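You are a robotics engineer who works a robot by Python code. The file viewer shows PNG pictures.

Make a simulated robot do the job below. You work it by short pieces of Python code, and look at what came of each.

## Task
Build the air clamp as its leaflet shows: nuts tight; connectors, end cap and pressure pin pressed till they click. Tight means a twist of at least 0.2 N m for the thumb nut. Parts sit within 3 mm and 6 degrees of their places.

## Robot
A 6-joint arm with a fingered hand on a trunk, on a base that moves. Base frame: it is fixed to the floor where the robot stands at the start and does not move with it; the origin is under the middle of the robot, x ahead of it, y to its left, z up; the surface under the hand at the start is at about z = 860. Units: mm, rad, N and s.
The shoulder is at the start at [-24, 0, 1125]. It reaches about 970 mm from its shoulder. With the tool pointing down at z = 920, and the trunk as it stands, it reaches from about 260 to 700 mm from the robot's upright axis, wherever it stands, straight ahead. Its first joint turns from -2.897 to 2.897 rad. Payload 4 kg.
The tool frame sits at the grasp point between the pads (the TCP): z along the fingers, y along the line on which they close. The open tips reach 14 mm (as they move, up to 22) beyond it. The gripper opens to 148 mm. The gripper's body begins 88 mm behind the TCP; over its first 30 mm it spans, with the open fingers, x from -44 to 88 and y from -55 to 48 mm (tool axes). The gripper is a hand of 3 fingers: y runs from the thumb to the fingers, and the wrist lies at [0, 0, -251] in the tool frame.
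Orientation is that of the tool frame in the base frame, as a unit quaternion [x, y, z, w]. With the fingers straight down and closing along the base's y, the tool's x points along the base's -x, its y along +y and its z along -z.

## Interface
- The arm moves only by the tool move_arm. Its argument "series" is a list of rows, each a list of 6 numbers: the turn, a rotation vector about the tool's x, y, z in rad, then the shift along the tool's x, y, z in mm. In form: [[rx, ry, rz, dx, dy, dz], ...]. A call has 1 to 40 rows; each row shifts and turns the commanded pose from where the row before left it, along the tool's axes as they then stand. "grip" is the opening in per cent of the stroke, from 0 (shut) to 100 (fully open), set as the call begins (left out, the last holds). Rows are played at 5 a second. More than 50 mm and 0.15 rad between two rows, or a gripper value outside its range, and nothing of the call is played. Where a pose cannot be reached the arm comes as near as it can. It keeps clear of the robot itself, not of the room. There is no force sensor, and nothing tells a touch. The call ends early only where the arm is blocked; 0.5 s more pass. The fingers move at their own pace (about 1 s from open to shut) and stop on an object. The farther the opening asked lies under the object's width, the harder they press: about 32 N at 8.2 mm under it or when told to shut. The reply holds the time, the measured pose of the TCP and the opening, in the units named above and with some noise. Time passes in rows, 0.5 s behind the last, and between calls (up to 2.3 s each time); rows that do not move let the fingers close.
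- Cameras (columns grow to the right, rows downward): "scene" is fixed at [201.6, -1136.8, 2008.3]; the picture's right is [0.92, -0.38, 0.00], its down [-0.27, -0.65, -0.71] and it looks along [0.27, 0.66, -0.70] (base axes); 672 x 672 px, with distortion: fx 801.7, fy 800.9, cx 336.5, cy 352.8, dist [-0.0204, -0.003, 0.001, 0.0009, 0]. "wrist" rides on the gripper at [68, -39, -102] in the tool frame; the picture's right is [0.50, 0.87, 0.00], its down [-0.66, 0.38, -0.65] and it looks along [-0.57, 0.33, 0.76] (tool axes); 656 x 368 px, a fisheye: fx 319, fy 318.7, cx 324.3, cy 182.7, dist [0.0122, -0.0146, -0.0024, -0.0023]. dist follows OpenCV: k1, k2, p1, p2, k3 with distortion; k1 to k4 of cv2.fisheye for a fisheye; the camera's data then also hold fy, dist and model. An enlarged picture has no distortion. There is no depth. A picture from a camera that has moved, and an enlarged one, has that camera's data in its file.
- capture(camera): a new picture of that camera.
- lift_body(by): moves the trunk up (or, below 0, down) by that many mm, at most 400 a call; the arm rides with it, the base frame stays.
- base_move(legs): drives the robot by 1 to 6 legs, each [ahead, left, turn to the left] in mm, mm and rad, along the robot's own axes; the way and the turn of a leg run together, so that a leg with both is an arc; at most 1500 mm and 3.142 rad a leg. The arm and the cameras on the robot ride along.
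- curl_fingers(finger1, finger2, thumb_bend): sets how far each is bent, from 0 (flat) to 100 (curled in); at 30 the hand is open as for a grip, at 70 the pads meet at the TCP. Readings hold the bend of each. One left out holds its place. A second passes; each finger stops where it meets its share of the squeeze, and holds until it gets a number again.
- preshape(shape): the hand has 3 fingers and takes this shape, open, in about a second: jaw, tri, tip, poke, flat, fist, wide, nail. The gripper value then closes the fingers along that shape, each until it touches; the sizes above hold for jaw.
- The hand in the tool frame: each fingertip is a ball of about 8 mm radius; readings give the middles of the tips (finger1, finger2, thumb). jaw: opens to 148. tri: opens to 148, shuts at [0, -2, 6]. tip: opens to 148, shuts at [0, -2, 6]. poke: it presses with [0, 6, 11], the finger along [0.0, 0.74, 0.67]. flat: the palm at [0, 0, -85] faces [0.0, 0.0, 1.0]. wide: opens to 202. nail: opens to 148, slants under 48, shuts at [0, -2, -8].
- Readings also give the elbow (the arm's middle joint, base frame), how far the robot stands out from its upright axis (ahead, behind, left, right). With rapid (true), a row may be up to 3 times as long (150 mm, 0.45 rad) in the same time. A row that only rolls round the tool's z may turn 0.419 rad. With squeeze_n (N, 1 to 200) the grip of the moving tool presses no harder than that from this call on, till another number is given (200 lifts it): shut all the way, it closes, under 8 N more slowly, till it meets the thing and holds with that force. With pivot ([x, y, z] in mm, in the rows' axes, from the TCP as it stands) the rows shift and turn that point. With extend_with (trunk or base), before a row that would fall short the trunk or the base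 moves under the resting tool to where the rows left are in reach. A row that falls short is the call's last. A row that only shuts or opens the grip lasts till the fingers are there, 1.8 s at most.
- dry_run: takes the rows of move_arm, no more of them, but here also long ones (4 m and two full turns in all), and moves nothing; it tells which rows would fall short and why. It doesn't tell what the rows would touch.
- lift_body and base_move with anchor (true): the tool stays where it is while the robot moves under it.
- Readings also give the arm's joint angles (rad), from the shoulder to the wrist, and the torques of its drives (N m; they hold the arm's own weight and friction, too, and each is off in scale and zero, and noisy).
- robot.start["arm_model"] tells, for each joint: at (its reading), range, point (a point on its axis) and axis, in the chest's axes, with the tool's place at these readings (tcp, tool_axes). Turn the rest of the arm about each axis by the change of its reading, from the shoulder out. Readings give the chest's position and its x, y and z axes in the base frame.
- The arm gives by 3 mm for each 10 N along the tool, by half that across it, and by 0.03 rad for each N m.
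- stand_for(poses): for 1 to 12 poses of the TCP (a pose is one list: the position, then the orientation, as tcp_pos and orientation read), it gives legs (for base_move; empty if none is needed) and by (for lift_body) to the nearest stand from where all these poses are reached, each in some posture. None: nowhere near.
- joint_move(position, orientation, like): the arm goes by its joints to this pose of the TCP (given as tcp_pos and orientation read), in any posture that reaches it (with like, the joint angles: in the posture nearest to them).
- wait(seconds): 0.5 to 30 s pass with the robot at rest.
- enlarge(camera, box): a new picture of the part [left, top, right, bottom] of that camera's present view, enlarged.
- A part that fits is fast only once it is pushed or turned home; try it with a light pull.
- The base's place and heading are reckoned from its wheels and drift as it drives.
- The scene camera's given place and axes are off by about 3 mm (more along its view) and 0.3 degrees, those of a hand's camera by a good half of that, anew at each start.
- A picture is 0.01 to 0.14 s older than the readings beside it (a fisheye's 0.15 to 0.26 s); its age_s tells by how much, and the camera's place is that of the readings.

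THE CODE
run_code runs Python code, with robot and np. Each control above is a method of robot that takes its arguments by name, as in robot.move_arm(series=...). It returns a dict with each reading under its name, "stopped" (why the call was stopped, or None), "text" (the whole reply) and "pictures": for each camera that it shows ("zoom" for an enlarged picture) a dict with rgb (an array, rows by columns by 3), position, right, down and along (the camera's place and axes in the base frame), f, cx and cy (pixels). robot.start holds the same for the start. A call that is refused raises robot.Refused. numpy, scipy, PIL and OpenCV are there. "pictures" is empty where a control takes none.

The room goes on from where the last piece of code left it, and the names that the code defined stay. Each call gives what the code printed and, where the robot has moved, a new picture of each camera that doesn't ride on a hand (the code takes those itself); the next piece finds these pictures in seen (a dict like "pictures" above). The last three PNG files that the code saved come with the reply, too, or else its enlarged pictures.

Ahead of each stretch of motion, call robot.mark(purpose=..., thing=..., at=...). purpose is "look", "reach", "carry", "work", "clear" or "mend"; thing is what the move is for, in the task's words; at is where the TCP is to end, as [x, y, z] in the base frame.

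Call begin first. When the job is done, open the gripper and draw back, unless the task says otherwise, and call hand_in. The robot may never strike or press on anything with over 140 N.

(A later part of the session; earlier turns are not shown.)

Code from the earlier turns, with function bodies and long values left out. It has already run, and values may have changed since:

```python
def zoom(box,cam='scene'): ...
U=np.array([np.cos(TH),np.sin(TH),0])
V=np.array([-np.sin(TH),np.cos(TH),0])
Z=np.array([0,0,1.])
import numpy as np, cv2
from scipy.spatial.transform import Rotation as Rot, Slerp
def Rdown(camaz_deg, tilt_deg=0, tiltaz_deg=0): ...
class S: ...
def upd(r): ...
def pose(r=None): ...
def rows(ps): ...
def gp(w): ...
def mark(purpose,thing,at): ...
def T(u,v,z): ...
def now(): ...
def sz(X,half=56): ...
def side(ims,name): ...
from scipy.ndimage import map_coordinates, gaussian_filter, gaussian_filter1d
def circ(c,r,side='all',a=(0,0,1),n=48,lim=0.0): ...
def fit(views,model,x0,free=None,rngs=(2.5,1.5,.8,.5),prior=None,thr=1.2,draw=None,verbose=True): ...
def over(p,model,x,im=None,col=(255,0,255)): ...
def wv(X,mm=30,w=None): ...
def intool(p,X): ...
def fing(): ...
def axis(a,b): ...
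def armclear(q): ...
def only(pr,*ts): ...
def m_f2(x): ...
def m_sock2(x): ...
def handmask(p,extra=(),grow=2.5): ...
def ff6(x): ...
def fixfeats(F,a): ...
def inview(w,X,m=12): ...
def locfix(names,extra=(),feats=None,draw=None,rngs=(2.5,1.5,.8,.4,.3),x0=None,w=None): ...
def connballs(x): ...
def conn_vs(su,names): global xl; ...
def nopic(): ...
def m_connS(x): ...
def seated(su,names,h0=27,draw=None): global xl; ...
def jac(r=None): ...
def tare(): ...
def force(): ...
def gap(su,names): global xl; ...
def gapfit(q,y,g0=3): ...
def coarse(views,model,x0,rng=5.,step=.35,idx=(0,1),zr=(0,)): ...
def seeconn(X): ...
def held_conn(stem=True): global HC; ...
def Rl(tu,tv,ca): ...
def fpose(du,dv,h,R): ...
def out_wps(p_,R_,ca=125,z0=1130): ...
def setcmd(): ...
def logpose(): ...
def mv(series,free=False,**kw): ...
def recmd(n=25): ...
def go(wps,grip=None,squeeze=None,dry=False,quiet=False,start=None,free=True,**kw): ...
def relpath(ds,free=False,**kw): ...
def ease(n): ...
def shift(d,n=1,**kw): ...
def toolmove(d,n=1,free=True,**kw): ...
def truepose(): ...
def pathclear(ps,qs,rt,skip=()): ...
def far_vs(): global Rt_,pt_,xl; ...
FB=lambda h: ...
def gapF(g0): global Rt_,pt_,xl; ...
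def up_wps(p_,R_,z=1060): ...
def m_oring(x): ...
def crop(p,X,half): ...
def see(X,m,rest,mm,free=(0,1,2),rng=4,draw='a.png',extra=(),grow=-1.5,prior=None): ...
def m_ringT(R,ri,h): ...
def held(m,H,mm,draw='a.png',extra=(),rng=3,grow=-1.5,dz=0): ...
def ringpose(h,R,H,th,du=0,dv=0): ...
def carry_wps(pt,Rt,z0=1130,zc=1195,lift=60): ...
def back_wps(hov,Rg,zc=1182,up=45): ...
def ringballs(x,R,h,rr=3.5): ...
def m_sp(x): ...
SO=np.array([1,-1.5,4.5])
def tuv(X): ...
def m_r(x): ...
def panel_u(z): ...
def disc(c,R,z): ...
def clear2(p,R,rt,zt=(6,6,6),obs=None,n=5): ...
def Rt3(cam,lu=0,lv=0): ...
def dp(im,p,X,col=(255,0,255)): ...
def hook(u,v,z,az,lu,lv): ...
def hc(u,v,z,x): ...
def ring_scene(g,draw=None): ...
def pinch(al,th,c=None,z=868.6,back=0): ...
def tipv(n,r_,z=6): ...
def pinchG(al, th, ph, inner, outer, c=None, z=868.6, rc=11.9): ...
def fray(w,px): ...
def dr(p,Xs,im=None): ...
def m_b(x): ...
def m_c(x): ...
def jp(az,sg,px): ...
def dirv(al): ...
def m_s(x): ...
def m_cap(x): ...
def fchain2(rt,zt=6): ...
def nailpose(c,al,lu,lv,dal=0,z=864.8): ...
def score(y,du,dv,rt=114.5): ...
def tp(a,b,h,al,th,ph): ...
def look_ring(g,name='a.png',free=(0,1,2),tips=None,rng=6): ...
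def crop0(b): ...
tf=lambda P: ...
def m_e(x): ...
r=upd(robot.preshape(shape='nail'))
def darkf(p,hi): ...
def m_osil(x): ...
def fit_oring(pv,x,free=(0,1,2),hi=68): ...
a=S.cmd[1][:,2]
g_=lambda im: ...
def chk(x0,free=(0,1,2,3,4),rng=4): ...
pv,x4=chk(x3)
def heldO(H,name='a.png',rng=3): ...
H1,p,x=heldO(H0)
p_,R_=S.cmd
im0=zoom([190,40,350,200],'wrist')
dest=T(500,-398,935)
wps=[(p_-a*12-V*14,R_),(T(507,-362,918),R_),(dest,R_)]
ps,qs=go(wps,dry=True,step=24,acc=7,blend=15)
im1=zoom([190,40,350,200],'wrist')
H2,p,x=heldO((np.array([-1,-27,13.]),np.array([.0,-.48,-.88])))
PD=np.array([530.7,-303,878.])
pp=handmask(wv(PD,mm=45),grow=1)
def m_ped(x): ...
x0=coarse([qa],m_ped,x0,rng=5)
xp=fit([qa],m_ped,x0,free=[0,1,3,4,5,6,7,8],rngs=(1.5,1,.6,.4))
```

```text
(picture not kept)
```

```python
def m_ped2(x):
    c=x[:3];return [circ(c,23.9,'all',n=70),circ(c-Z*5,26.5,'near',n=60),circ(c-Z*15,26.5,'near',n=60)]
xq=coarse([pp],m_ped2,np.r_[PD[:2],877.5],rng=6);xq=fit([pp],m_ped2,xq,free=[0,1],rngs=(1.2,.8,.5))
p_,R_=S.cmd
ax=R_@H2[1];ax=ax*np.sign(ax[2]);ax=ax+V*0.04;ax/=np.linalg.norm(ax)
Rc=Rot.from_rotvec(np.cross(ax,Z)).as_matrix()@R_;print(np.degrees(np.arccos(-Rc[2,2])))
hov=xq[:3]+Z*18-Rc@H2[0]+(S.cmd[0]-pose()[0])
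ps,qs=go([((p_+hov)/2+Z*8,Slerp([0,1],Rot.from_matrix([R_,Rc]))(.6).as_matrix()),(hov,Rc)],dry=True,step=18,acc=7,blend=20)
for (aa,B),q in list(zip(ps,qs)): print(tuv(aa).round(),clear2(aa,B,110.5,n=2),armclear(q))
assert min(clear2(aa,B,110.5,n=1)[0][0] for aa,B in ps)>4
mark('mend','O-ring',hov)
mv(rows(ps),free=True)
H3,p,x=heldO(H2)
pp=handmask(wv(xq[:3],mm=45),ringballs(x,27.2,4),grow=1);xq=coarse([pp],m_ped2,xq,rng=4,zr=(-2,0,2));xq=fit([pp],m_ped2,xq,rngs=(1.2,.8,.5))
print('ring - seat',tuv(x[:3]-xq[:3]))
side([g_(over(pp,m_ped2,xq)),g_(over(p,m_osil,x))],'a.png');nopic()
```

```text
fit [525.63, -303.6, 877.5] sd [0.11, 0.07] n 36 / 130 inl 28 med 0.094
27.026957097891326
ik err 0.0 margins [1.74, 1.34, 1.17, 2.55, 0.48, 2.58] end [1.12, 0.72, 0.0, 1.28, 0.32, 1.52, 0.32] rows 6
every row is in reach
[ 500. -398.  935.] [(30.9, 'cap', 'f1'), (41.9, 'cap', 'f2')] 75.2
[ 496. -401.  933.] [(30.8, 'cap', 'f1'), (41.5, 'cap', 'f2')] 79.2
[ 488. -408.  928.] [(31.0, 'cap', 'f1'), (41.5, 'cap', 'th')] 87.7
[ 478. -415.  920.] [(23.2, 'cap', 'f1'), (35.7, 'ped', 'f2')] 97.4
[ 470. -421.  909.] [(16.5, 'cap', 'f1'), (26.1, 'ped', 'f2')] 104.1
[ 464. -426.  901.] [(14.1, 'cap', 'f1'), (19.5, 'ped', 'f1')] 109.0
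[ 461. -428.  897.] [(12.9, 'cap', 'f1'), (17.0, 'ped', 'f1')] 111.6
fit [528.96, -306.01, 896.87, -14.96, -1.71] sd [0.17, 0.12, 0.35, 2.9, 5.68] n 90 / 155 inl 73 med 0.060
held [ -1.19 -27.37  13.39] [-0.052, -0.456, -0.889] t 178.2
fit [528.5, -301.82, 874.83] sd [0.3, 0.28, 0.63] n 55 / 130 inl 28 med 0.188
ring - seat [-0.3 -4.2 22. ]
at 178 s; pictures: scene, a.png, n.png
```

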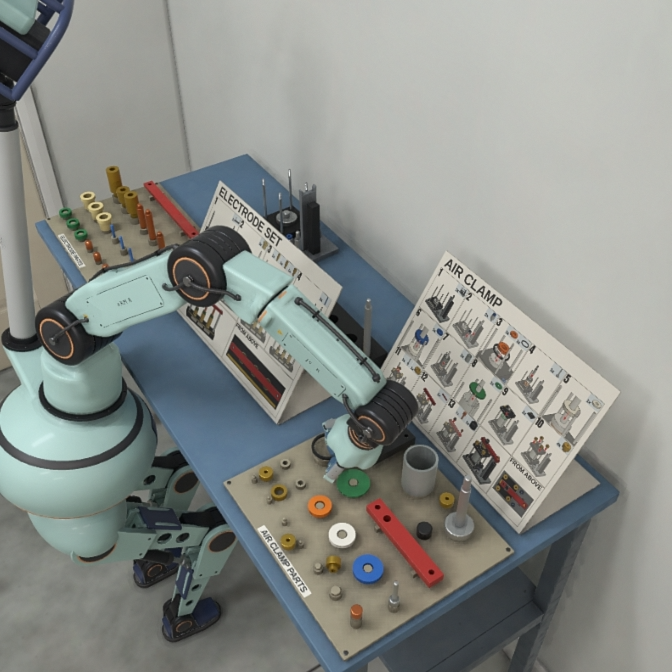

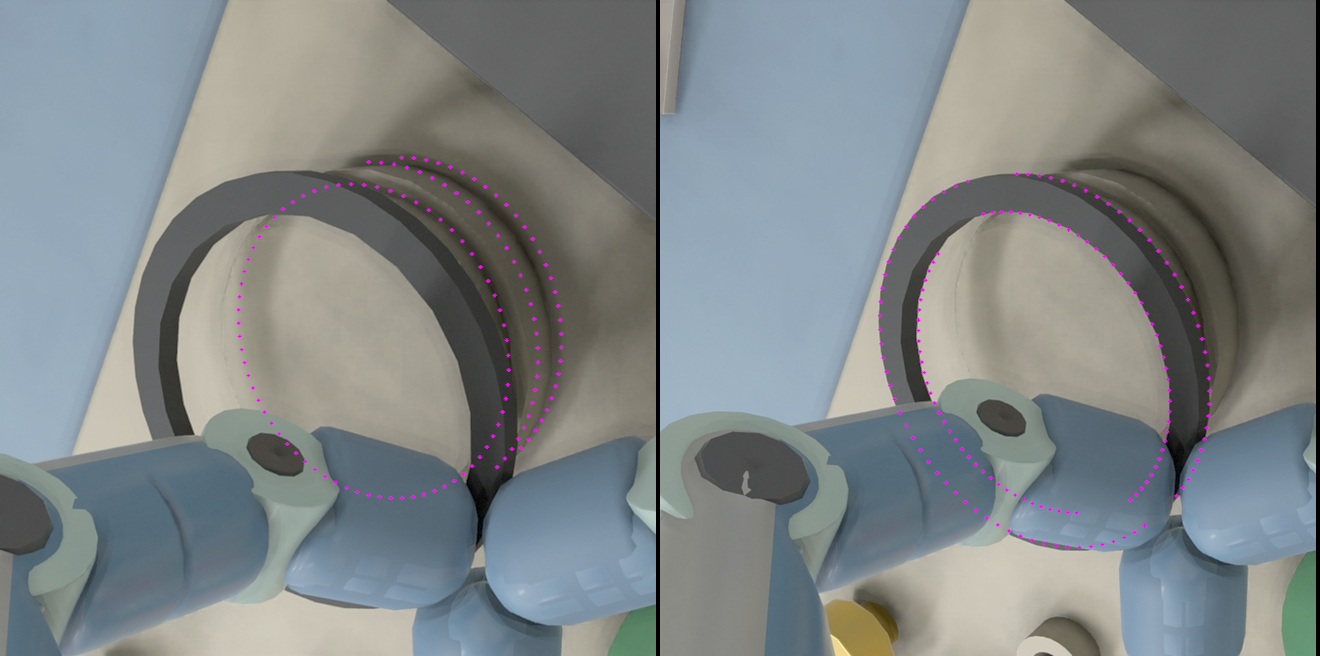

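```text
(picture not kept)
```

```python
im2=zoom([190,40,350,200],'wrist')
now();now();now()
im3=zoom([190,40,350,200],'wrist');fing()
def dm(im): return (gaussian_filter(im['rgb'].astype(np.float32).max(2),.7)<72).astype(np.uint8)*255
side([np.dstack([dm(im1),dm(im2),dm(im2)]),np.dstack([dm(im2),dm(im3),dm(im3)])],'a.png');nopic()
```

```text
tips [[8.4, 3.0, -10.6], [-7.2, 3.9, -9.9], [-0.2, -10.9, -6.9]] centre [ 0.3 -1.6 -9.1] r 9.3 w 4.4 [75.0, 75.0, 62.0]
at 180 s; pictures: scene, a.png, n.png
```

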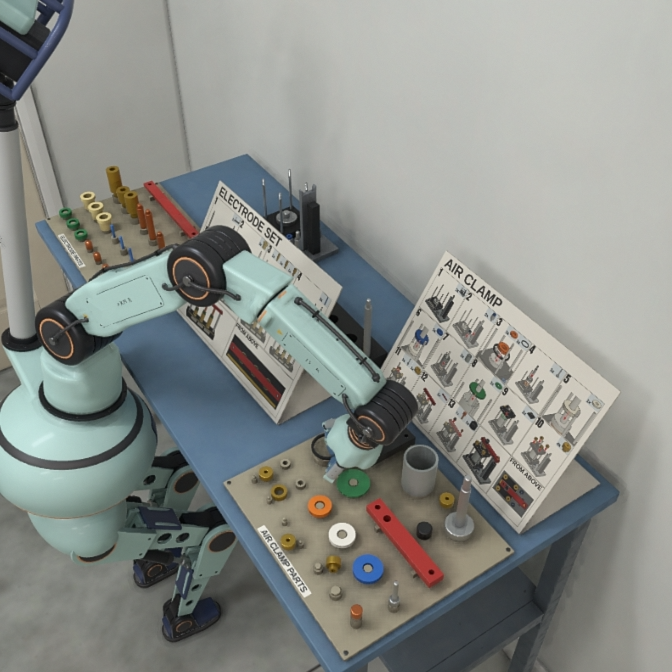

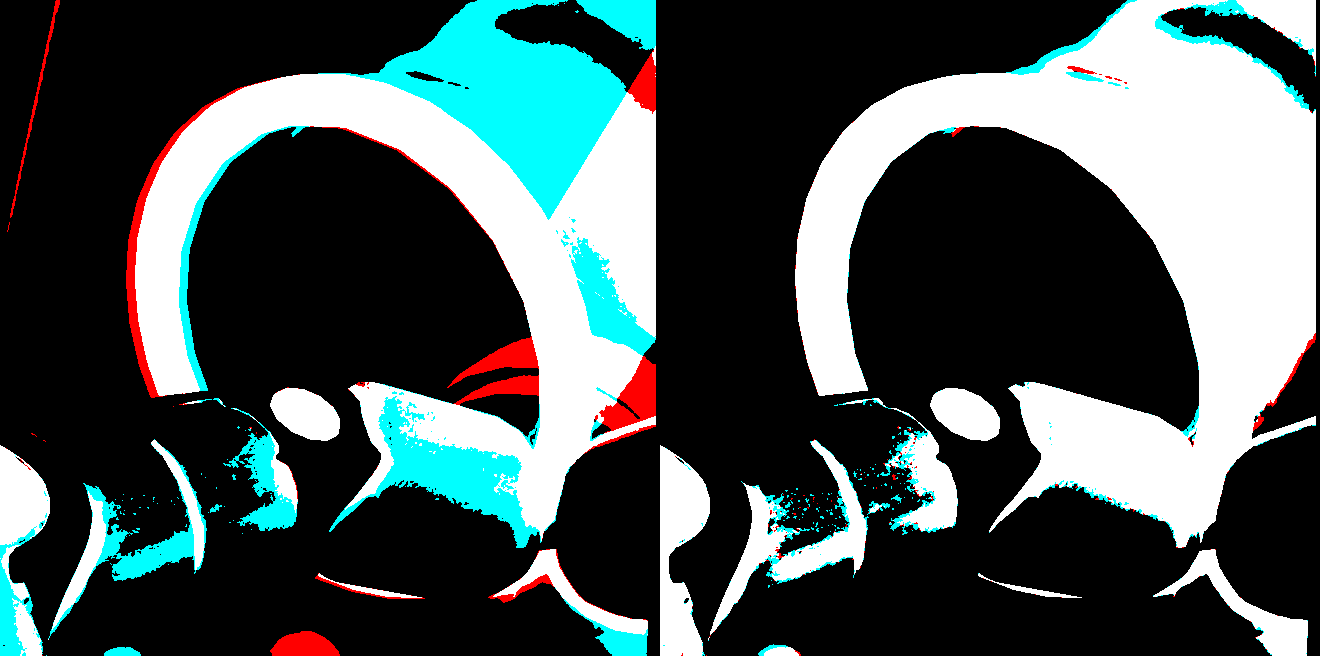

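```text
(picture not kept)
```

```python
H3,p,x=heldO(H3)
pp=handmask(wv(xq[:3],mm=40),ringballs(x,27.2,4,rr=3.6),grow=1)
def m_ped3(x):
    c=x[:3];return [circ(c,23.85,'far',n=90),circ(c-Z*4.8,26.5,'near',n=80),circ(c-Z*14.8,26.5,'near',n=80),circ(c-Z*4.8,24.05,'near',n=80)]
g=gaussian_filter(pp['rgb'].astype(np.float32).mean(2),1.2);e=np.clip(128+(g-gaussian_filter(g,8))*12,0,255).astype(np.uint8)[...,None].repeat(3,2)
x0=np.r_[xq[:2]+[.5,1],877.5]
x0=coarse([pp],m_ped3,x0,rng=3,step=.25,zr=(-2,-1,0,1,2));xq=fit([pp],m_ped3,x0,rngs=(.8,.5,.3),thr=.5)
print('ring - seat',tuv(x[:3]-xq[:3]))
side([e,over(pp,m_ped3,xq,e.copy())],'a.png');nopic()
```

```text
fit [528.94, -305.94, 897.11, -15.08, 2.68] sd [0.18, 0.12, 0.34, 2.91, 5.45] n 91 / 155 inl 73 med 0.059
held [ -1.12 -27.4   13.23] [-0.051, -0.459, -0.887] t 179.7
fit [528.26, -301.49, 880.24] sd [0.12, 0.09, 0.24] n 88 / 165 inl 74 med 0.101
ring - seat [-0.2 -4.5 16.9]
at 180 s; pictures: a.png, n.png
```

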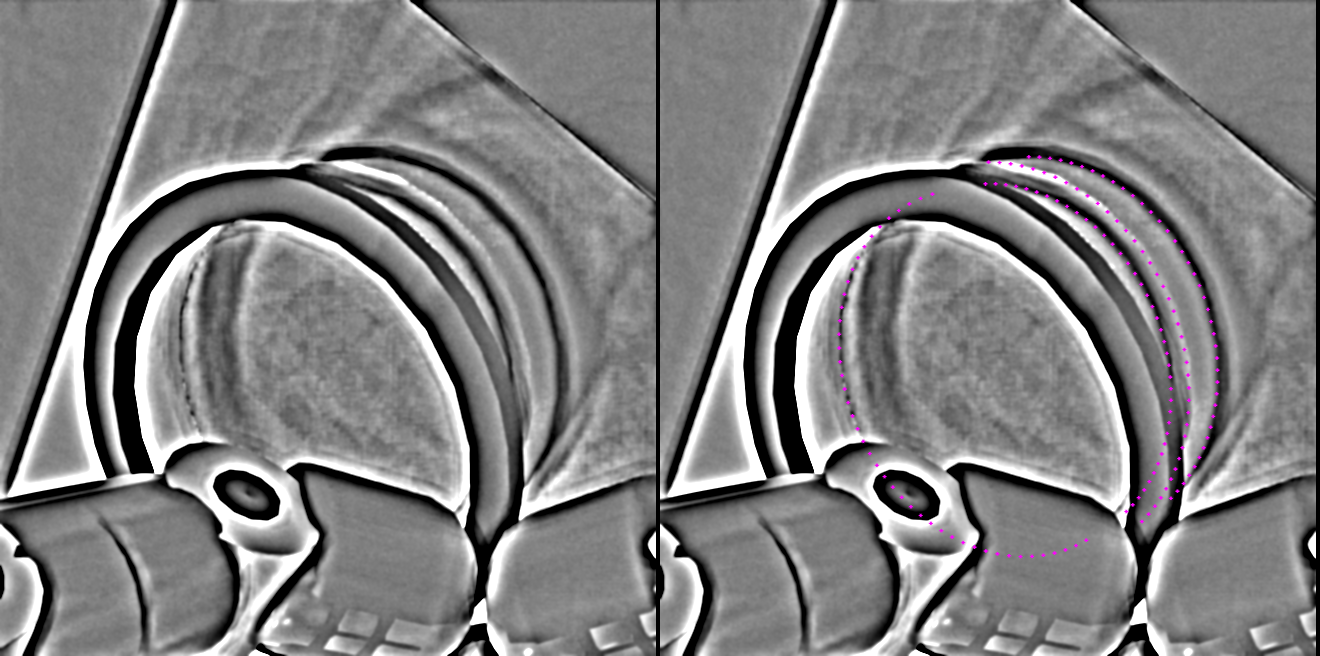

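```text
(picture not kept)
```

```python
d=xq[:3]+Z*6-x[:3];mark('mend','O-ring',S.cmd[0]+d)
relpath([d*[.6,.6,.3],d*[.4,.4,.4],d*[0,0,.3]],free=True)
def pedring():
    global H3,p,x,pp,xq
    H3,p,x=heldO(H3)
    pp=handmask(wv(xq[:3],mm=40),ringballs(x,27.2,4,rr=3.3),grow=1)
    g=gaussian_filter(pp['rgb'].astype(np.float32).mean(2),1.2);e=np.clip(128+(g-gaussian_filter(g,8))*12,0,255).astype(np.uint8)[...,None].repeat(3,2)
    x0=coarse([pp],m_ped3,xq,rng=2.5,step=.25,zr=(-2,-1,0,1,2));xq=fit([pp],m_ped3,x0,rngs=(.8,.5,.3),thr=.5)
    print('ring - seat',tuv(x[:3]-xq[:3]));side([g_(pp['rgb']),over(pp,m_ped3,xq,e.copy())],'a.png');side([sz(xq[:3]-SO,24)],'b.png');nopic()
pedring()
```

```text
at [532.9, -330.0, 885.0] w 4.4 t 180.7
fit [525.73, -300.45, 885.72, -21.57, 15.48] sd [0.22, 0.16, 0.41, 2.97, 4.97] n 86 / 155 inl 65 med 0.053
held [ -1.03 -27.39  13.18] [-0.052, -0.471, -0.881] t 180.7
fit [527.31, -300.9, 879.59] sd [0.08, 0.08, 0.18] n 80 / 165 inl 63 med 0.081
ring - seat [-1.5  0.7  6.1]
at 181 s; pictures: scene, a.png, b.png, n.png
```

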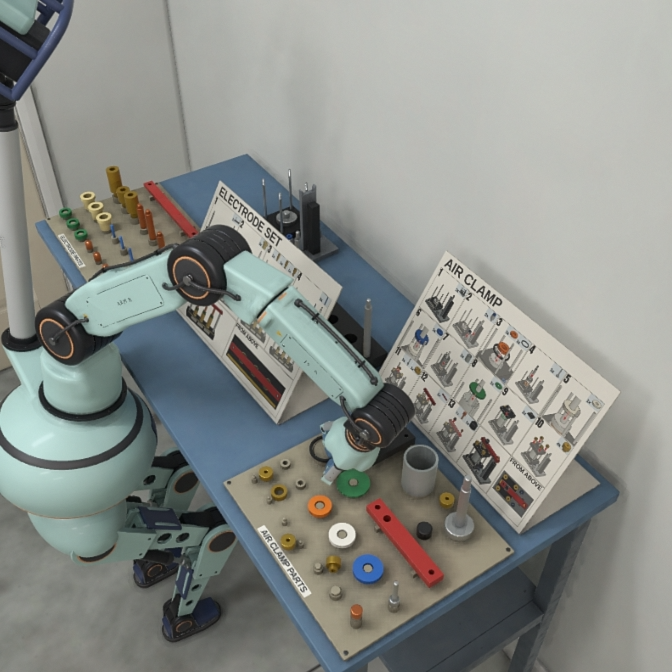

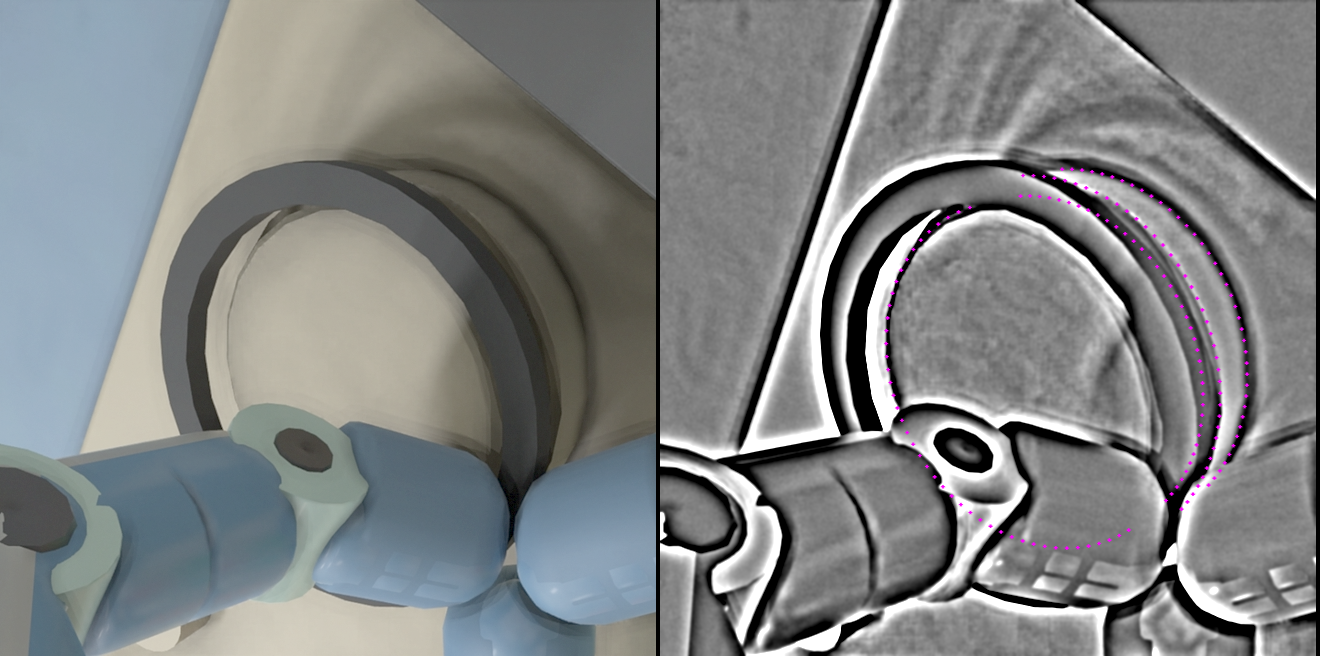

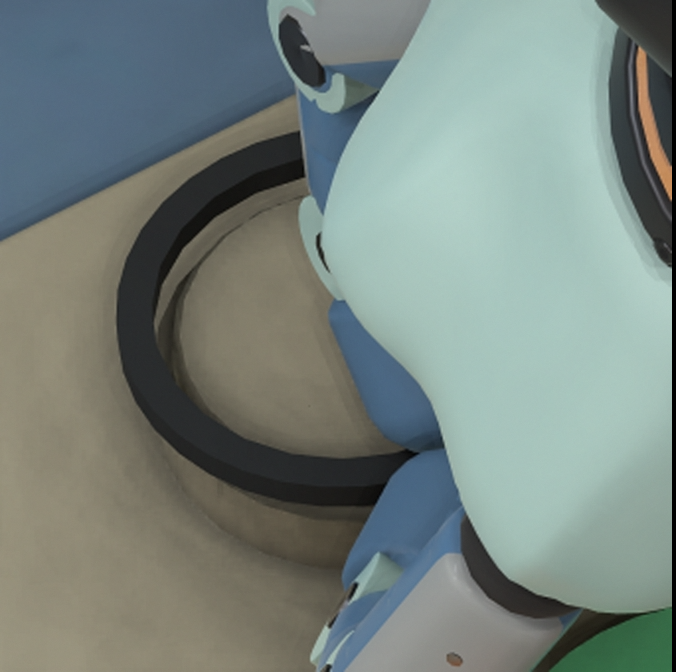

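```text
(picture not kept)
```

```python
d=1.8*U-.9*V-Z*3.8;mark('mend','O-ring',S.cmd[0]+d)
relpath([d*[1,1,.15],d*[0,0,.85]]);pedring()
```

```text
at [534.4, -331.5, 884.9] w 4.3 t 181.4
fit [527.53, -301.78, 886.2, -13.16, 48.89] sd [0.29, 0.18, 0.59, 5.5, 7.99] n 72 / 155 inl 65 med 0.070
held [ -0.8  -27.82  12.56] [-0.031, -0.494, -0.869] t 181.4
fit [527.97, -301.68, 882.1] sd [0.07, 0.06, 0.14] n 41 / 165 inl 38 med 0.051
ring - seat [-0.5 -0.   4.1]
at 182 s; pictures: scene, a.png, b.png, n.png
```

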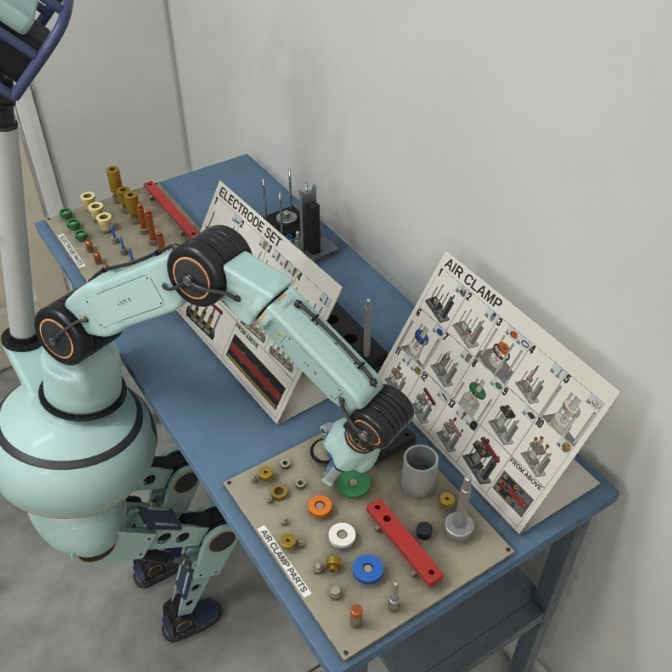

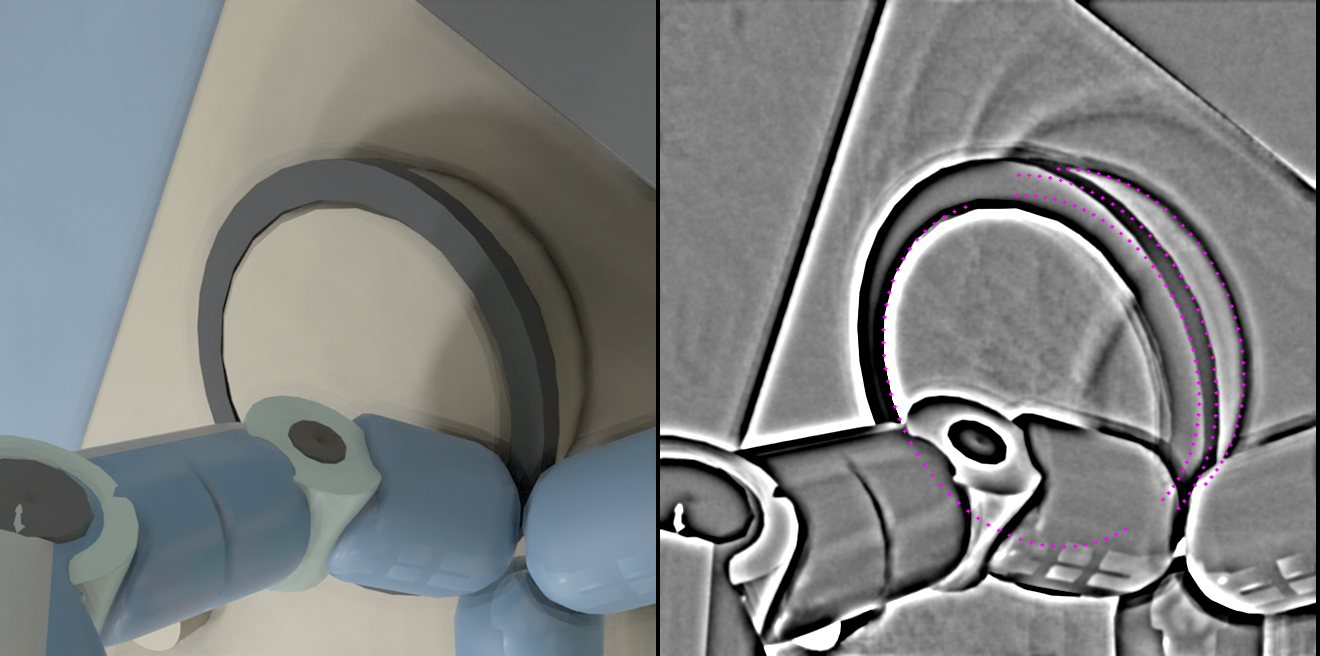

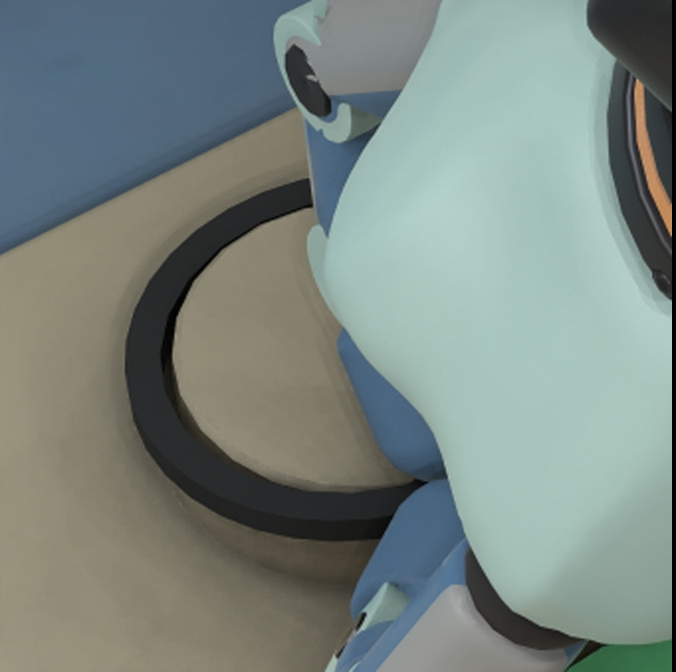

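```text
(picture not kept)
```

```python
PED=np.r_[xq[:2],880.]
Rg=Rdown(131);hov=PED+Z*47
mark('mend','O-ring',hov)
mv([[0]*6],grip=gp(14),squeeze_n=12)
p_,R_=S.cmd
wps=[(p_+Z*14-V*3,R_),(hov,Rg)]
ps,qs=go(wps,dry=True,step=30,acc=12,blend=10,rstep=.2)
print([clear2(aa,B,115,n=1)[0] for aa,B in ps],min(armclear(q) for q in qs),clear2(hov+Z*-8,Rg,82,n=3))
side([sz(PED-SO,24)],'b.png');nopic()
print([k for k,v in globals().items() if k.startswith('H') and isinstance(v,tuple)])
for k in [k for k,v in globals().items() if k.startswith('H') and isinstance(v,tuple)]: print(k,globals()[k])
```

```text
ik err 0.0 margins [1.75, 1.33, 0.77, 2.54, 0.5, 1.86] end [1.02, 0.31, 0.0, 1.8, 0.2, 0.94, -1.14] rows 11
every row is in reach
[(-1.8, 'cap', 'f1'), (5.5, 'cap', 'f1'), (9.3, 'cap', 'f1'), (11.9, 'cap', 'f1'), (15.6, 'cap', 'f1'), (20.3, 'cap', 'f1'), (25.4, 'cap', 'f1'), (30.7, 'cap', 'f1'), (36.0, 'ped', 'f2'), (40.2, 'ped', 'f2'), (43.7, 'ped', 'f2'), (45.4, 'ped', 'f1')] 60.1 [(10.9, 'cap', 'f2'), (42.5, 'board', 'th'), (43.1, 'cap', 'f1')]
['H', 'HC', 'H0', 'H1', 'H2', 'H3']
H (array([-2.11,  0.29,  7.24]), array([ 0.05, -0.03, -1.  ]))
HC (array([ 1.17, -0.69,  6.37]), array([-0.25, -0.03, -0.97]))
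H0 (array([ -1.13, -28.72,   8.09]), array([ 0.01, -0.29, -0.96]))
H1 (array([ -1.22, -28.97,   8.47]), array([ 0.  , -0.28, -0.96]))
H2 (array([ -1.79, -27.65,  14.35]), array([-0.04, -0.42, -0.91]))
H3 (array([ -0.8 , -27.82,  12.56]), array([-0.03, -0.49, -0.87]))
at 183 s; pictures: scene, b.png, n.png
```

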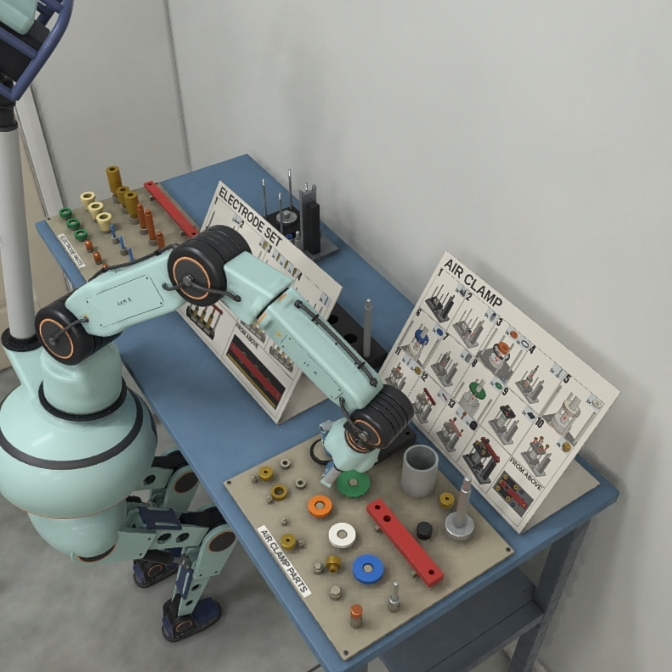

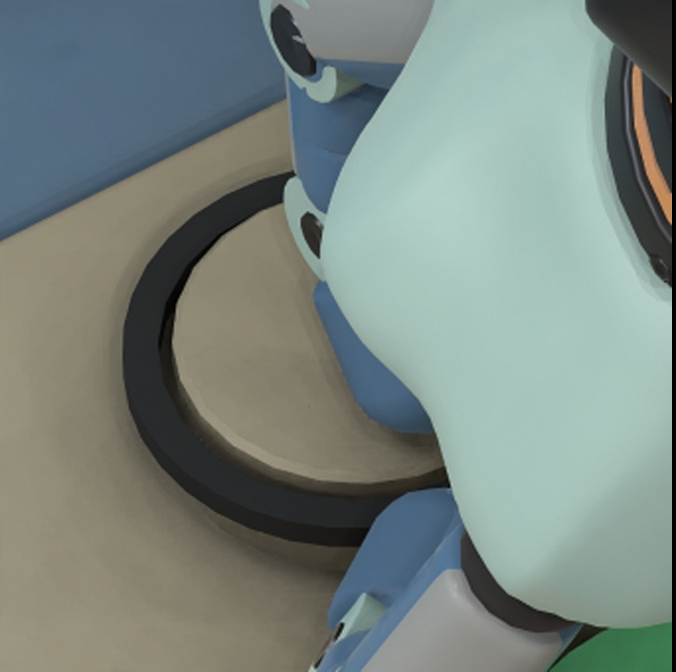

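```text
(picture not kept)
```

```python
wps=[(p_+Z*16-U*2-V*1,R_),(hov,Rg)]
go(wps,step=30,acc=12,blend=10,rstep=.2)
r=upd(robot.preshape(shape='tri'));print(r['bend'],r['fingertips']);tare()
pv=handmask(wv(PED,mm=45),grow=1);darkf(pv,80)
def m_oseat(x):
    c=x[:3];a=axis(x[3],x[4]);R,ri,h=29.55,24.85,4
    return [circ(c,R,'far',a,n=110),circ(c-a*h,R,'near',a,n=90)]
x=coarse([pv],m_oseat,np.r_[PED[:2],879,0,0],rng=5,zr=(-3,0,3));x=fit([pv],m_oseat,x,free=(0,1,2),rngs=(1.2,.8,.5,.3));print(intool(pv,x[:3]))
side([g_(over(pv,m_oseat,x))],'a.png');nopic()
```

```text
Traceback (most recent call last):
  File "code179", line 2, in <module>
    go(wps,step=30,acc=12,blend=10,rstep=.2)
    ~~^^^^^^^^^^^^^^^^^^^^^^^^^^^^^^^^^^^^^^
Refused: row 3 steps farther than a row can; nothing moved
at 183 s; pictures: scene
```

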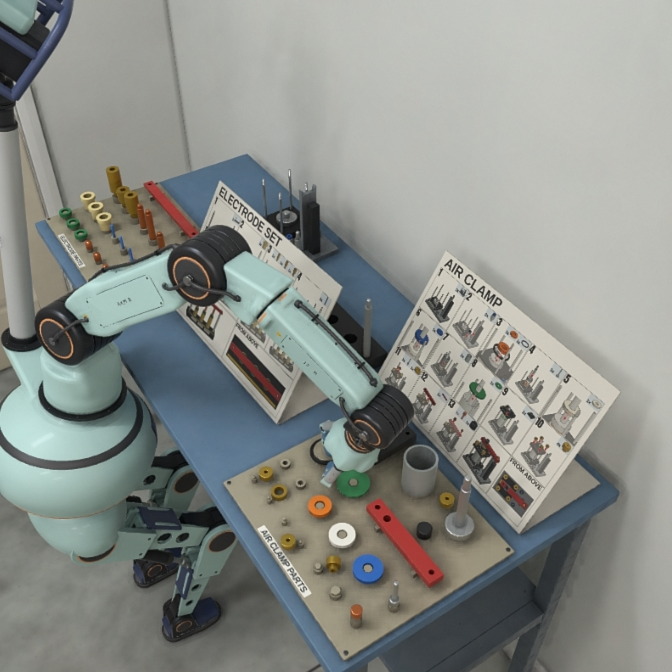

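```python
Rg=Rdown(11)
wps=[(p_+Z*16-U*2-V*1,R_),(hov,Rg)]
ps,qs=go(wps,dry=True,step=30,acc=12,blend=10,rstep=.14)
cl=[clear2(aa,B,115,n=1)[0] for aa,B in ps];print(cl,min(armclear(q) for q in qs),clear2(hov+Z*-8,Rg,82,n=3),clear2(PED+Z*4,Rg,45,n=3))
assert min(c[0] for c in cl[1:])>3
go(wps,step=30,acc=12,blend=10,rstep=.14)
r=upd(robot.preshape(shape='tri'));print(r['bend'],r['fingertips']);tare()
pv=handmask(wv(PED,mm=45),grow=1);darkf(pv,80)
def m_oseat(x):
    c=x[:3];a=axis(x[3],x[4]);R,ri,h=29.55,24.85,4
    return [circ(c,R,'far',a,n=110),circ(c-a*h,R,'near',a,n=90)]
x=coarse([pv],m_oseat,np.r_[PED[:2],879,0,0],rng=5,zr=(-3,0,3));x=fit([pv],m_oseat,x,free=(0,1,2),rngs=(1.2,.8,.5,.3));print(intool(pv,x[:3]))
side([g_(over(pv,m_oseat,x))],'a.png');nopic()
```

```text
ik err 0.0 margins [1.75, 1.33, 0.77, 2.54, 0.5, 2.05] end [1.02, 0.31, 0.0, 1.8, 0.2, 0.94, 0.95] rows 8
every row is in reach
[(-1.8, 'cap', 'f1'), (6.3, 'cap', 'f1'), (14.6, 'cap', 'f1'), (20.6, 'cap', 'f1'), (26.6, 'cap', 'f1'), (32.3, 'ped', 'f1'), (38.3, 'ped', 'f1'), (43.0, 'ped', 'f1'), (45.4, 'ped', 'f1')] 62.3 [(10.9, 'cap', 'f1'), (42.5, 'board', 'f2'), (43.1, 'cap', 'th')] [(3.5, 'board', 'f2'), (3.5, 'board', 'th'), (5.4, 'ped', 'f1')]
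at [ 528.4 -302.7  926.9] err [ 0.4 -1.  -0.1] rot err [-0.0, -2.0, 1.0] cmd err [ 0.  -0.1 -0. ] w 14.0 t 185.0
[31.0, 31.0, 33.0] [[69.3, 39.8, 6.4], [-70.0, 40.2, 6.3], [0.6, -80.2, 5.5]]
fit [524.35, -303.5, 877.76, 0.0, 0.0] sd [0.16, 0.11, 0.28] n 81 / 100 inl 59 med 0.116
[-3.48  2.29 49.33]
at 186 s; pictures: scene, a.png, n.png
```

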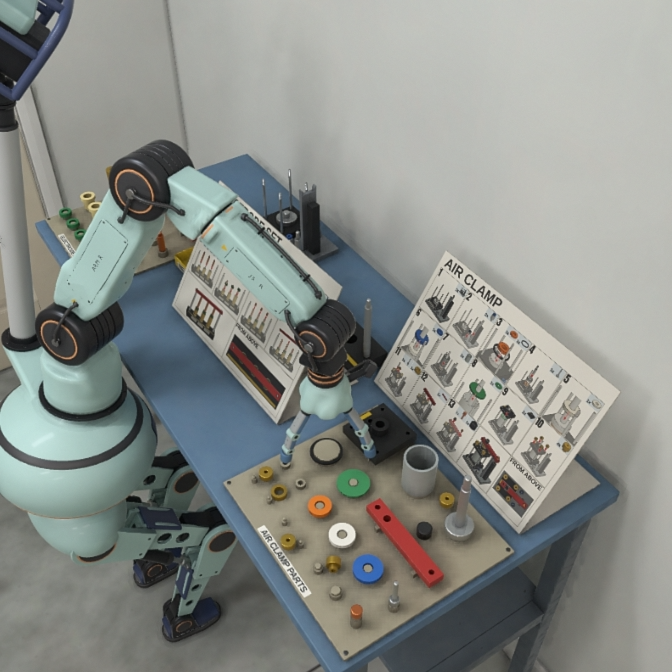

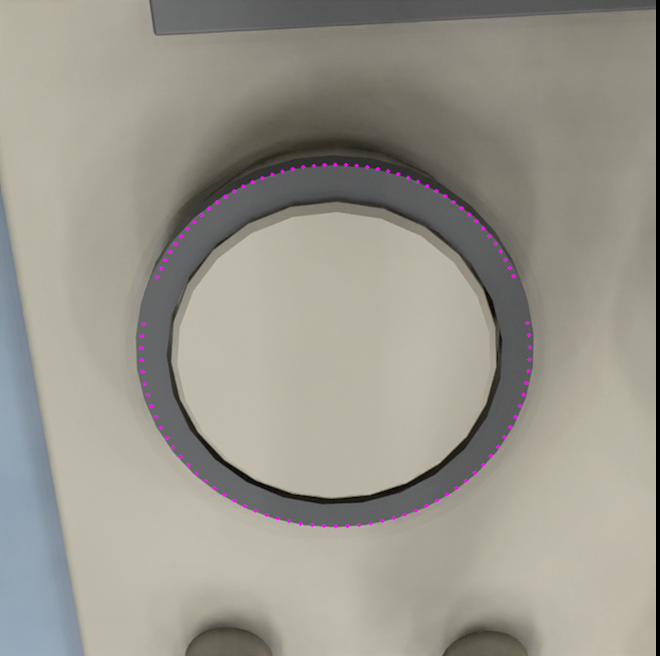

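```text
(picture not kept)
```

```python
pv.pop('_f',None)
def m_otop(x):
    c=x[:3];a=axis(x[3],x[4]);return [circ(c,29.55,'all',a,n=120),circ(c,24.85,'all',a,n=100)]
x=coarse([pv],m_otop,np.r_[x[:3]+[1,0,3],0,0],rng=2.5,step=.25,zr=(-2,-1,0,1,2));x=fit([pv],m_otop,x,free=(0,1,2),rngs=(.6,.4,.3));print(intool(pv,x[:3]))
def m_otop2(x): return [circ(x[:3],29.55,'all',n=120),circ(x[:3],x[3],'all',n=100),circ(x[:3]-Z*x[4],29.55,'near',n=60,lim=.5)]
fit([pv],m_otop2,np.r_[x[:3],24.85,4],rngs=(.5,.4,.3))
side([g_(over(pv,m_otop,x))],'a.png');nopic()
```

```text
fit [526.56, -302.94, 880.94, 0.0, 0.0] sd [0.02, 0.01, 0.03] n 219 / 220 inl 200 med 0.037
[-1.56  1.04 46.16]
fit [526.56, -302.94, 880.93, 24.85, 3.81] sd [0.02, 0.01, 0.03, 0.01, 0.05] n 248 / 250 inl 228 med 0.036
at 186 s; pictures: a.png, n.png
```

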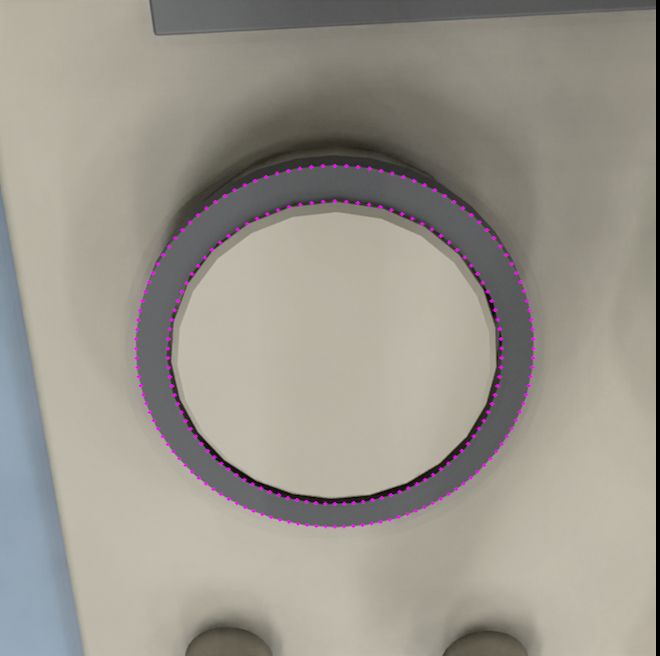

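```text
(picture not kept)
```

```python
t=intool(pv,x[:3]);d=t-np.array([0,0,4.2]);mark('mend','O-ring',x[:3]+Z*4)
mv([[0,0,0]+list(d*[a_,a_,b_]) for a_,b_ in ((.3,.12),(.4,.2),(.3,.24),(0,.22),(0,.14),(0,.08))],grip=gp(69),squeeze_n=20);force();fing()
pv=handmask(wv(x[:3],mm=48),grow=0);x=coarse([pv],m_otop,x,rng=3,step=.25,zr=(-2,-1,0,1,2));x=fit([pv],m_otop,x,free=(0,1,2),rngs=(.6,.4,.3));print(intool(pv,x[:3]))
side([g_(over(pv,m_otop,x)),sz(PED-SO,30)],'a.png');nopic()
```

```text
force on hand [ 0.9 -0.9 -0.4] moment [ 0.15  0.26 -0.01]
tips [[35.6, 21.9, 5.5], [-36.7, 20.3, 6.4], [0.2, -45.2, 5.7]] centre [-0.  -2.2  5.9] r 43.0 w 72.3 [52.0, 52.0, 49.0]
fit [527.54, -302.38, 879.2, 0.0, 0.0] sd [0.02, 0.01, 0.02] n 213 / 220 inl 193 med 0.035
[-0.52 -0.37  5.4 ]
at 188 s; pictures: scene, a.png, n.png
```

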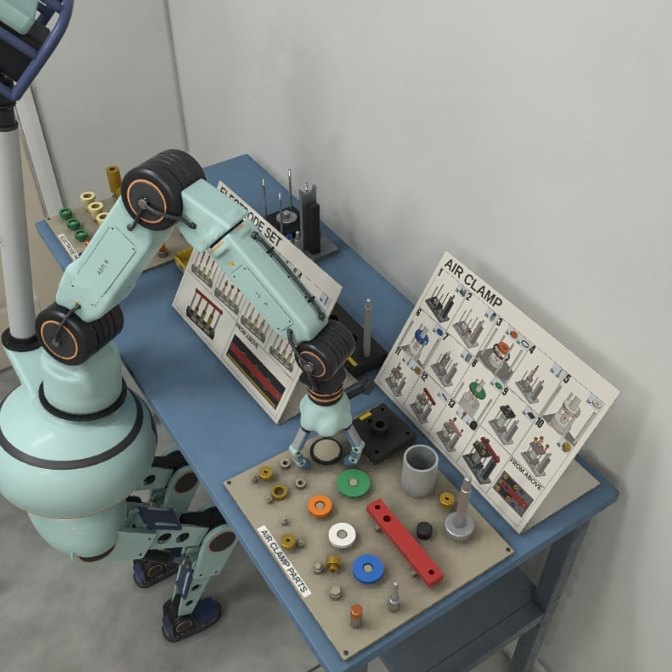

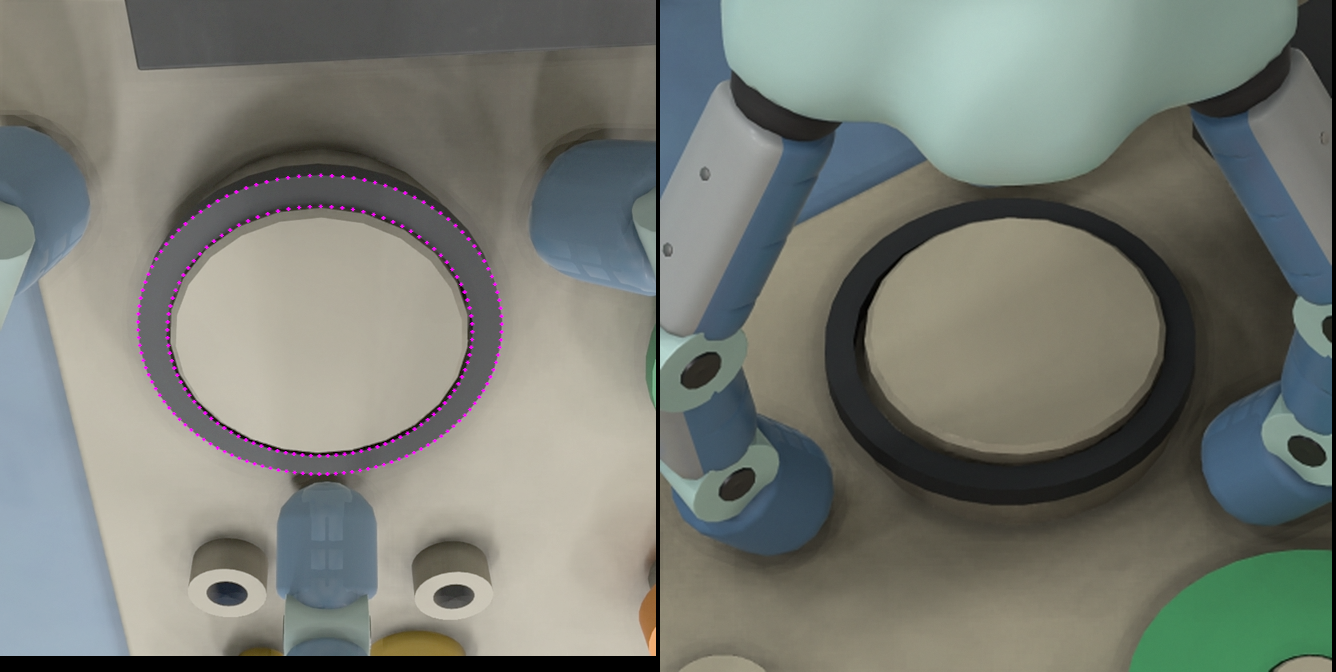

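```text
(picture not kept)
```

```python
mv([[0,0,0,-.5,-.2,1.2],[0]*6,[0]*6],grip=gp(55),squeeze_n=3);force();fing()
def otop(x,free=(0,1,2,3,4),name='a.png',rng=2):
    pv=handmask(wv(x[:3],mm=44),grow=0);x=coarse([pv],m_otop,x,rng=rng,step=.25,zr=(-2,-1,0,1,2));x=fit([pv],m_otop,x,free=free,rngs=(.6,.4,.3))
    H=(intool(pv,x[:3]),pv['Rt'].T@axis(x[3],x[4]));print('in tool',H[0],H[1].round(3).tolist(),'t',S.r['time'])
    side([g_(over(pv,m_otop,x)),sz(x[:3]-SO,30)],name);nopic();return H,pv,x
HO,pv,x=otop(x)
```

```text
force on hand [ 0.1 -0.8  0.8] moment [ 0.15  0.05 -0.01]
tips [[30.4, 17.6, 6.0], [-29.6, 17.0, 6.0], [-0.2, -37.1, 5.8]] centre [ 0.6 -1.6  5.9] r 35.5 w 57.9 [55.0, 56.0, 54.0]
fit [526.92, -302.72, 879.7, 1.79, 2.7] sd [0.03, 0.01, 0.04, 0.89, 0.87] n 176 / 220 inl 169 med 0.035
in tool [-0.05 -0.49  4.2 ] [0.003, -0.004, -1.0] t 188.8
at 189 s; pictures: scene, a.png, n.png
```

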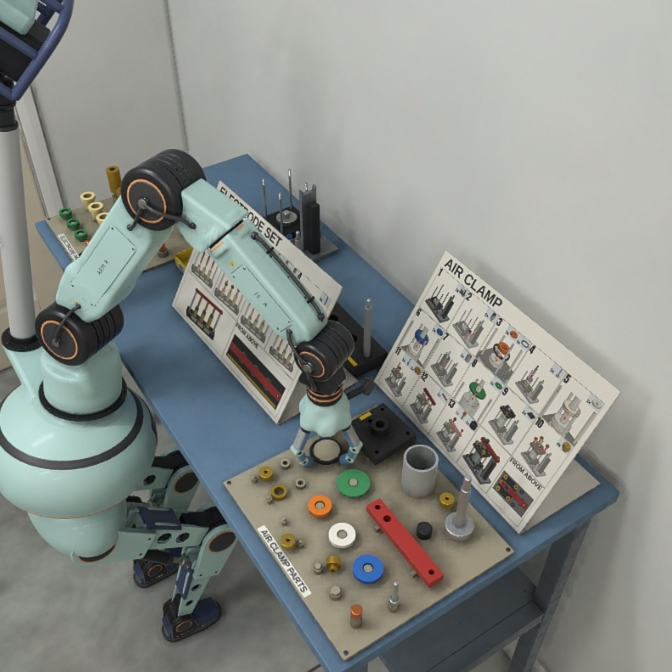

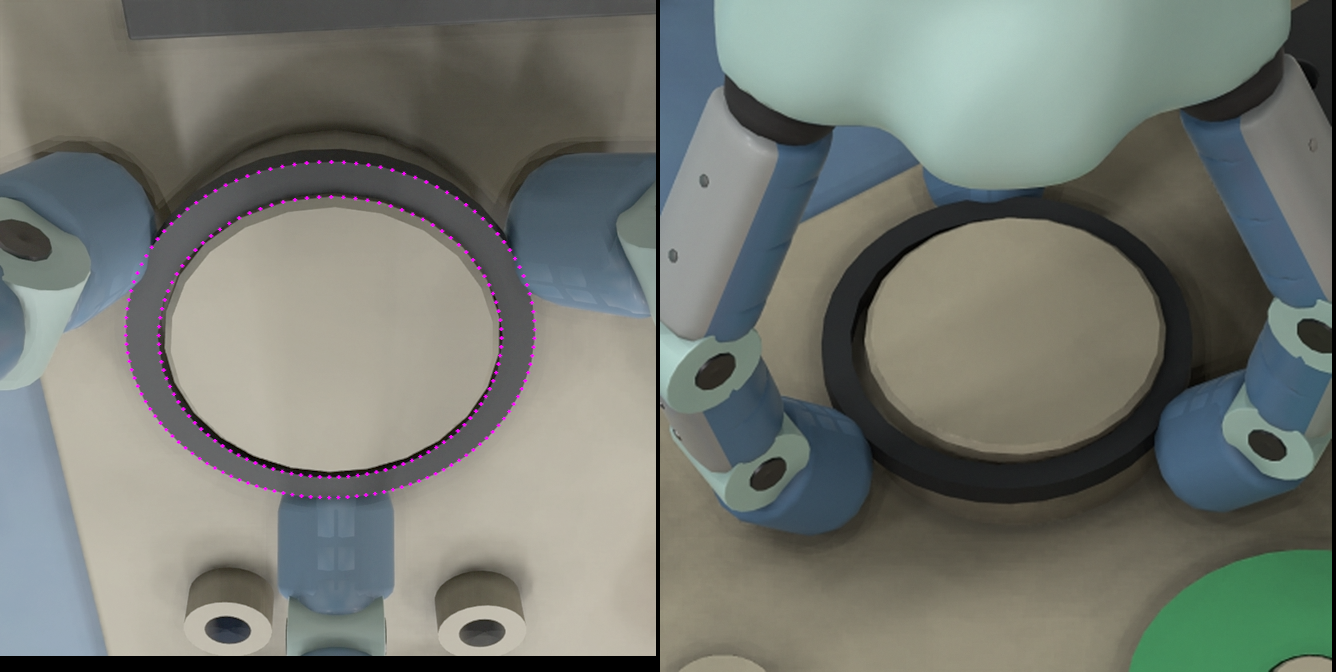

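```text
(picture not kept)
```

```python
mark('carry','O-ring',S.cmd[0]+Z*30)
relpath([Z*4,Z*8,Z*10,Z*8],free=True);fing()
HO,pv,x=otop(x+np.r_[0,0,30,0,0],rng=3)
```

```text
at [528.8, -303.5, 912.8] w 58.0 t 190.1
tips [[30.7, 16.6, 6.8], [-29.6, 17.0, 6.0], [0.0, -38.3, 4.5]] centre [ 0.4 -2.5  5.8] r 35.8 w 58.0 [55.0, 56.0, 53.0]
fit [528.94, -302.77, 908.74, 2.94, -0.8] sd [0.02, 0.01, 0.03, 0.82, 0.72] n 174 / 220 inl 174 med 0.031
in tool [-0.1  -0.73  4.06] [0.003, -0.001, -1.0] t 190.1
at 190 s; pictures: scene, a.png, n.png
```

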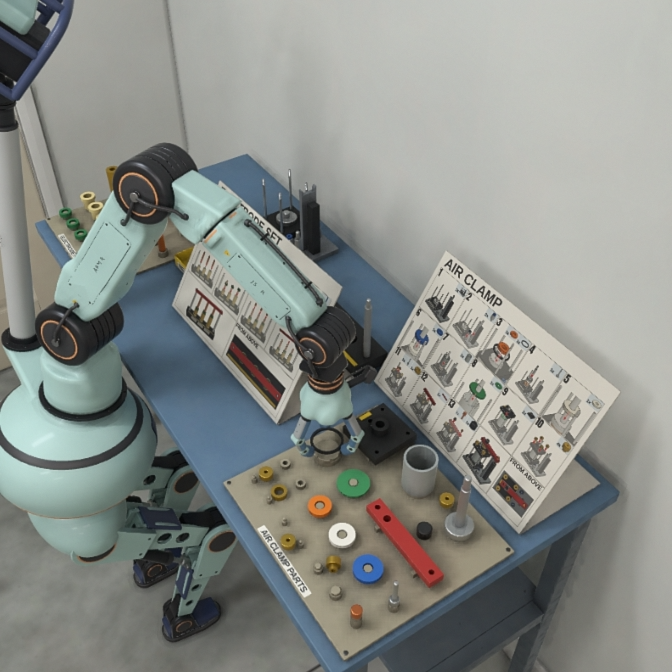

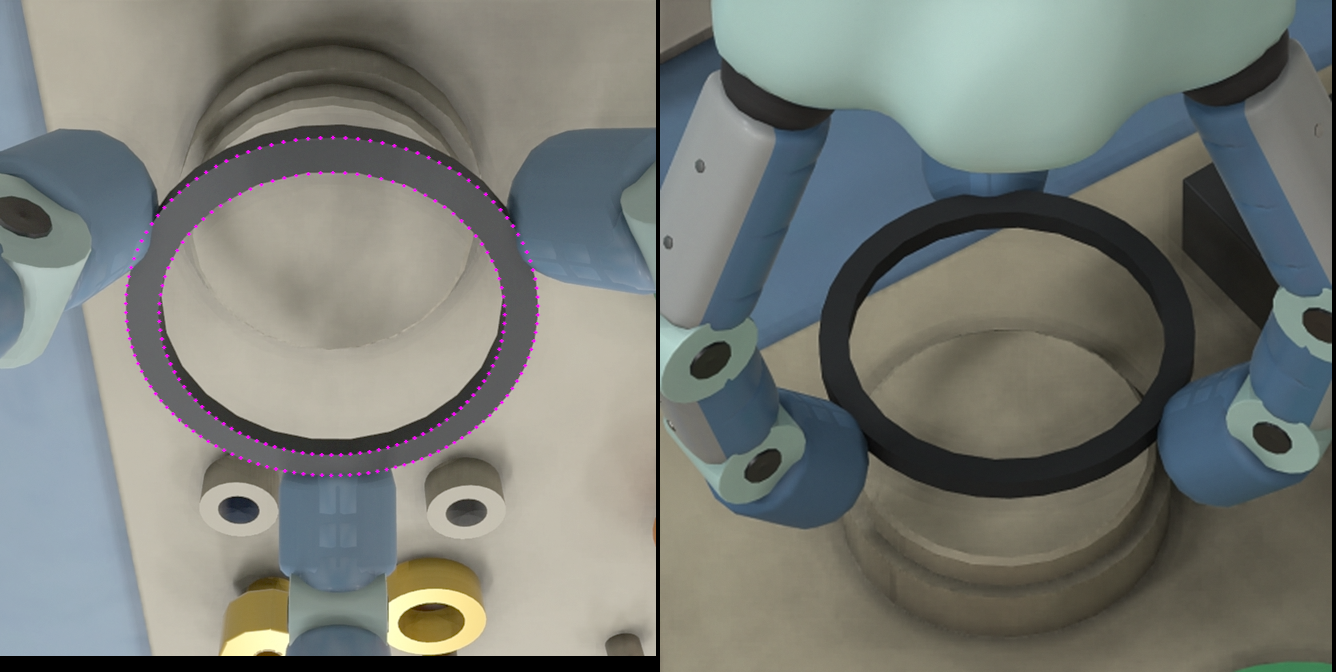

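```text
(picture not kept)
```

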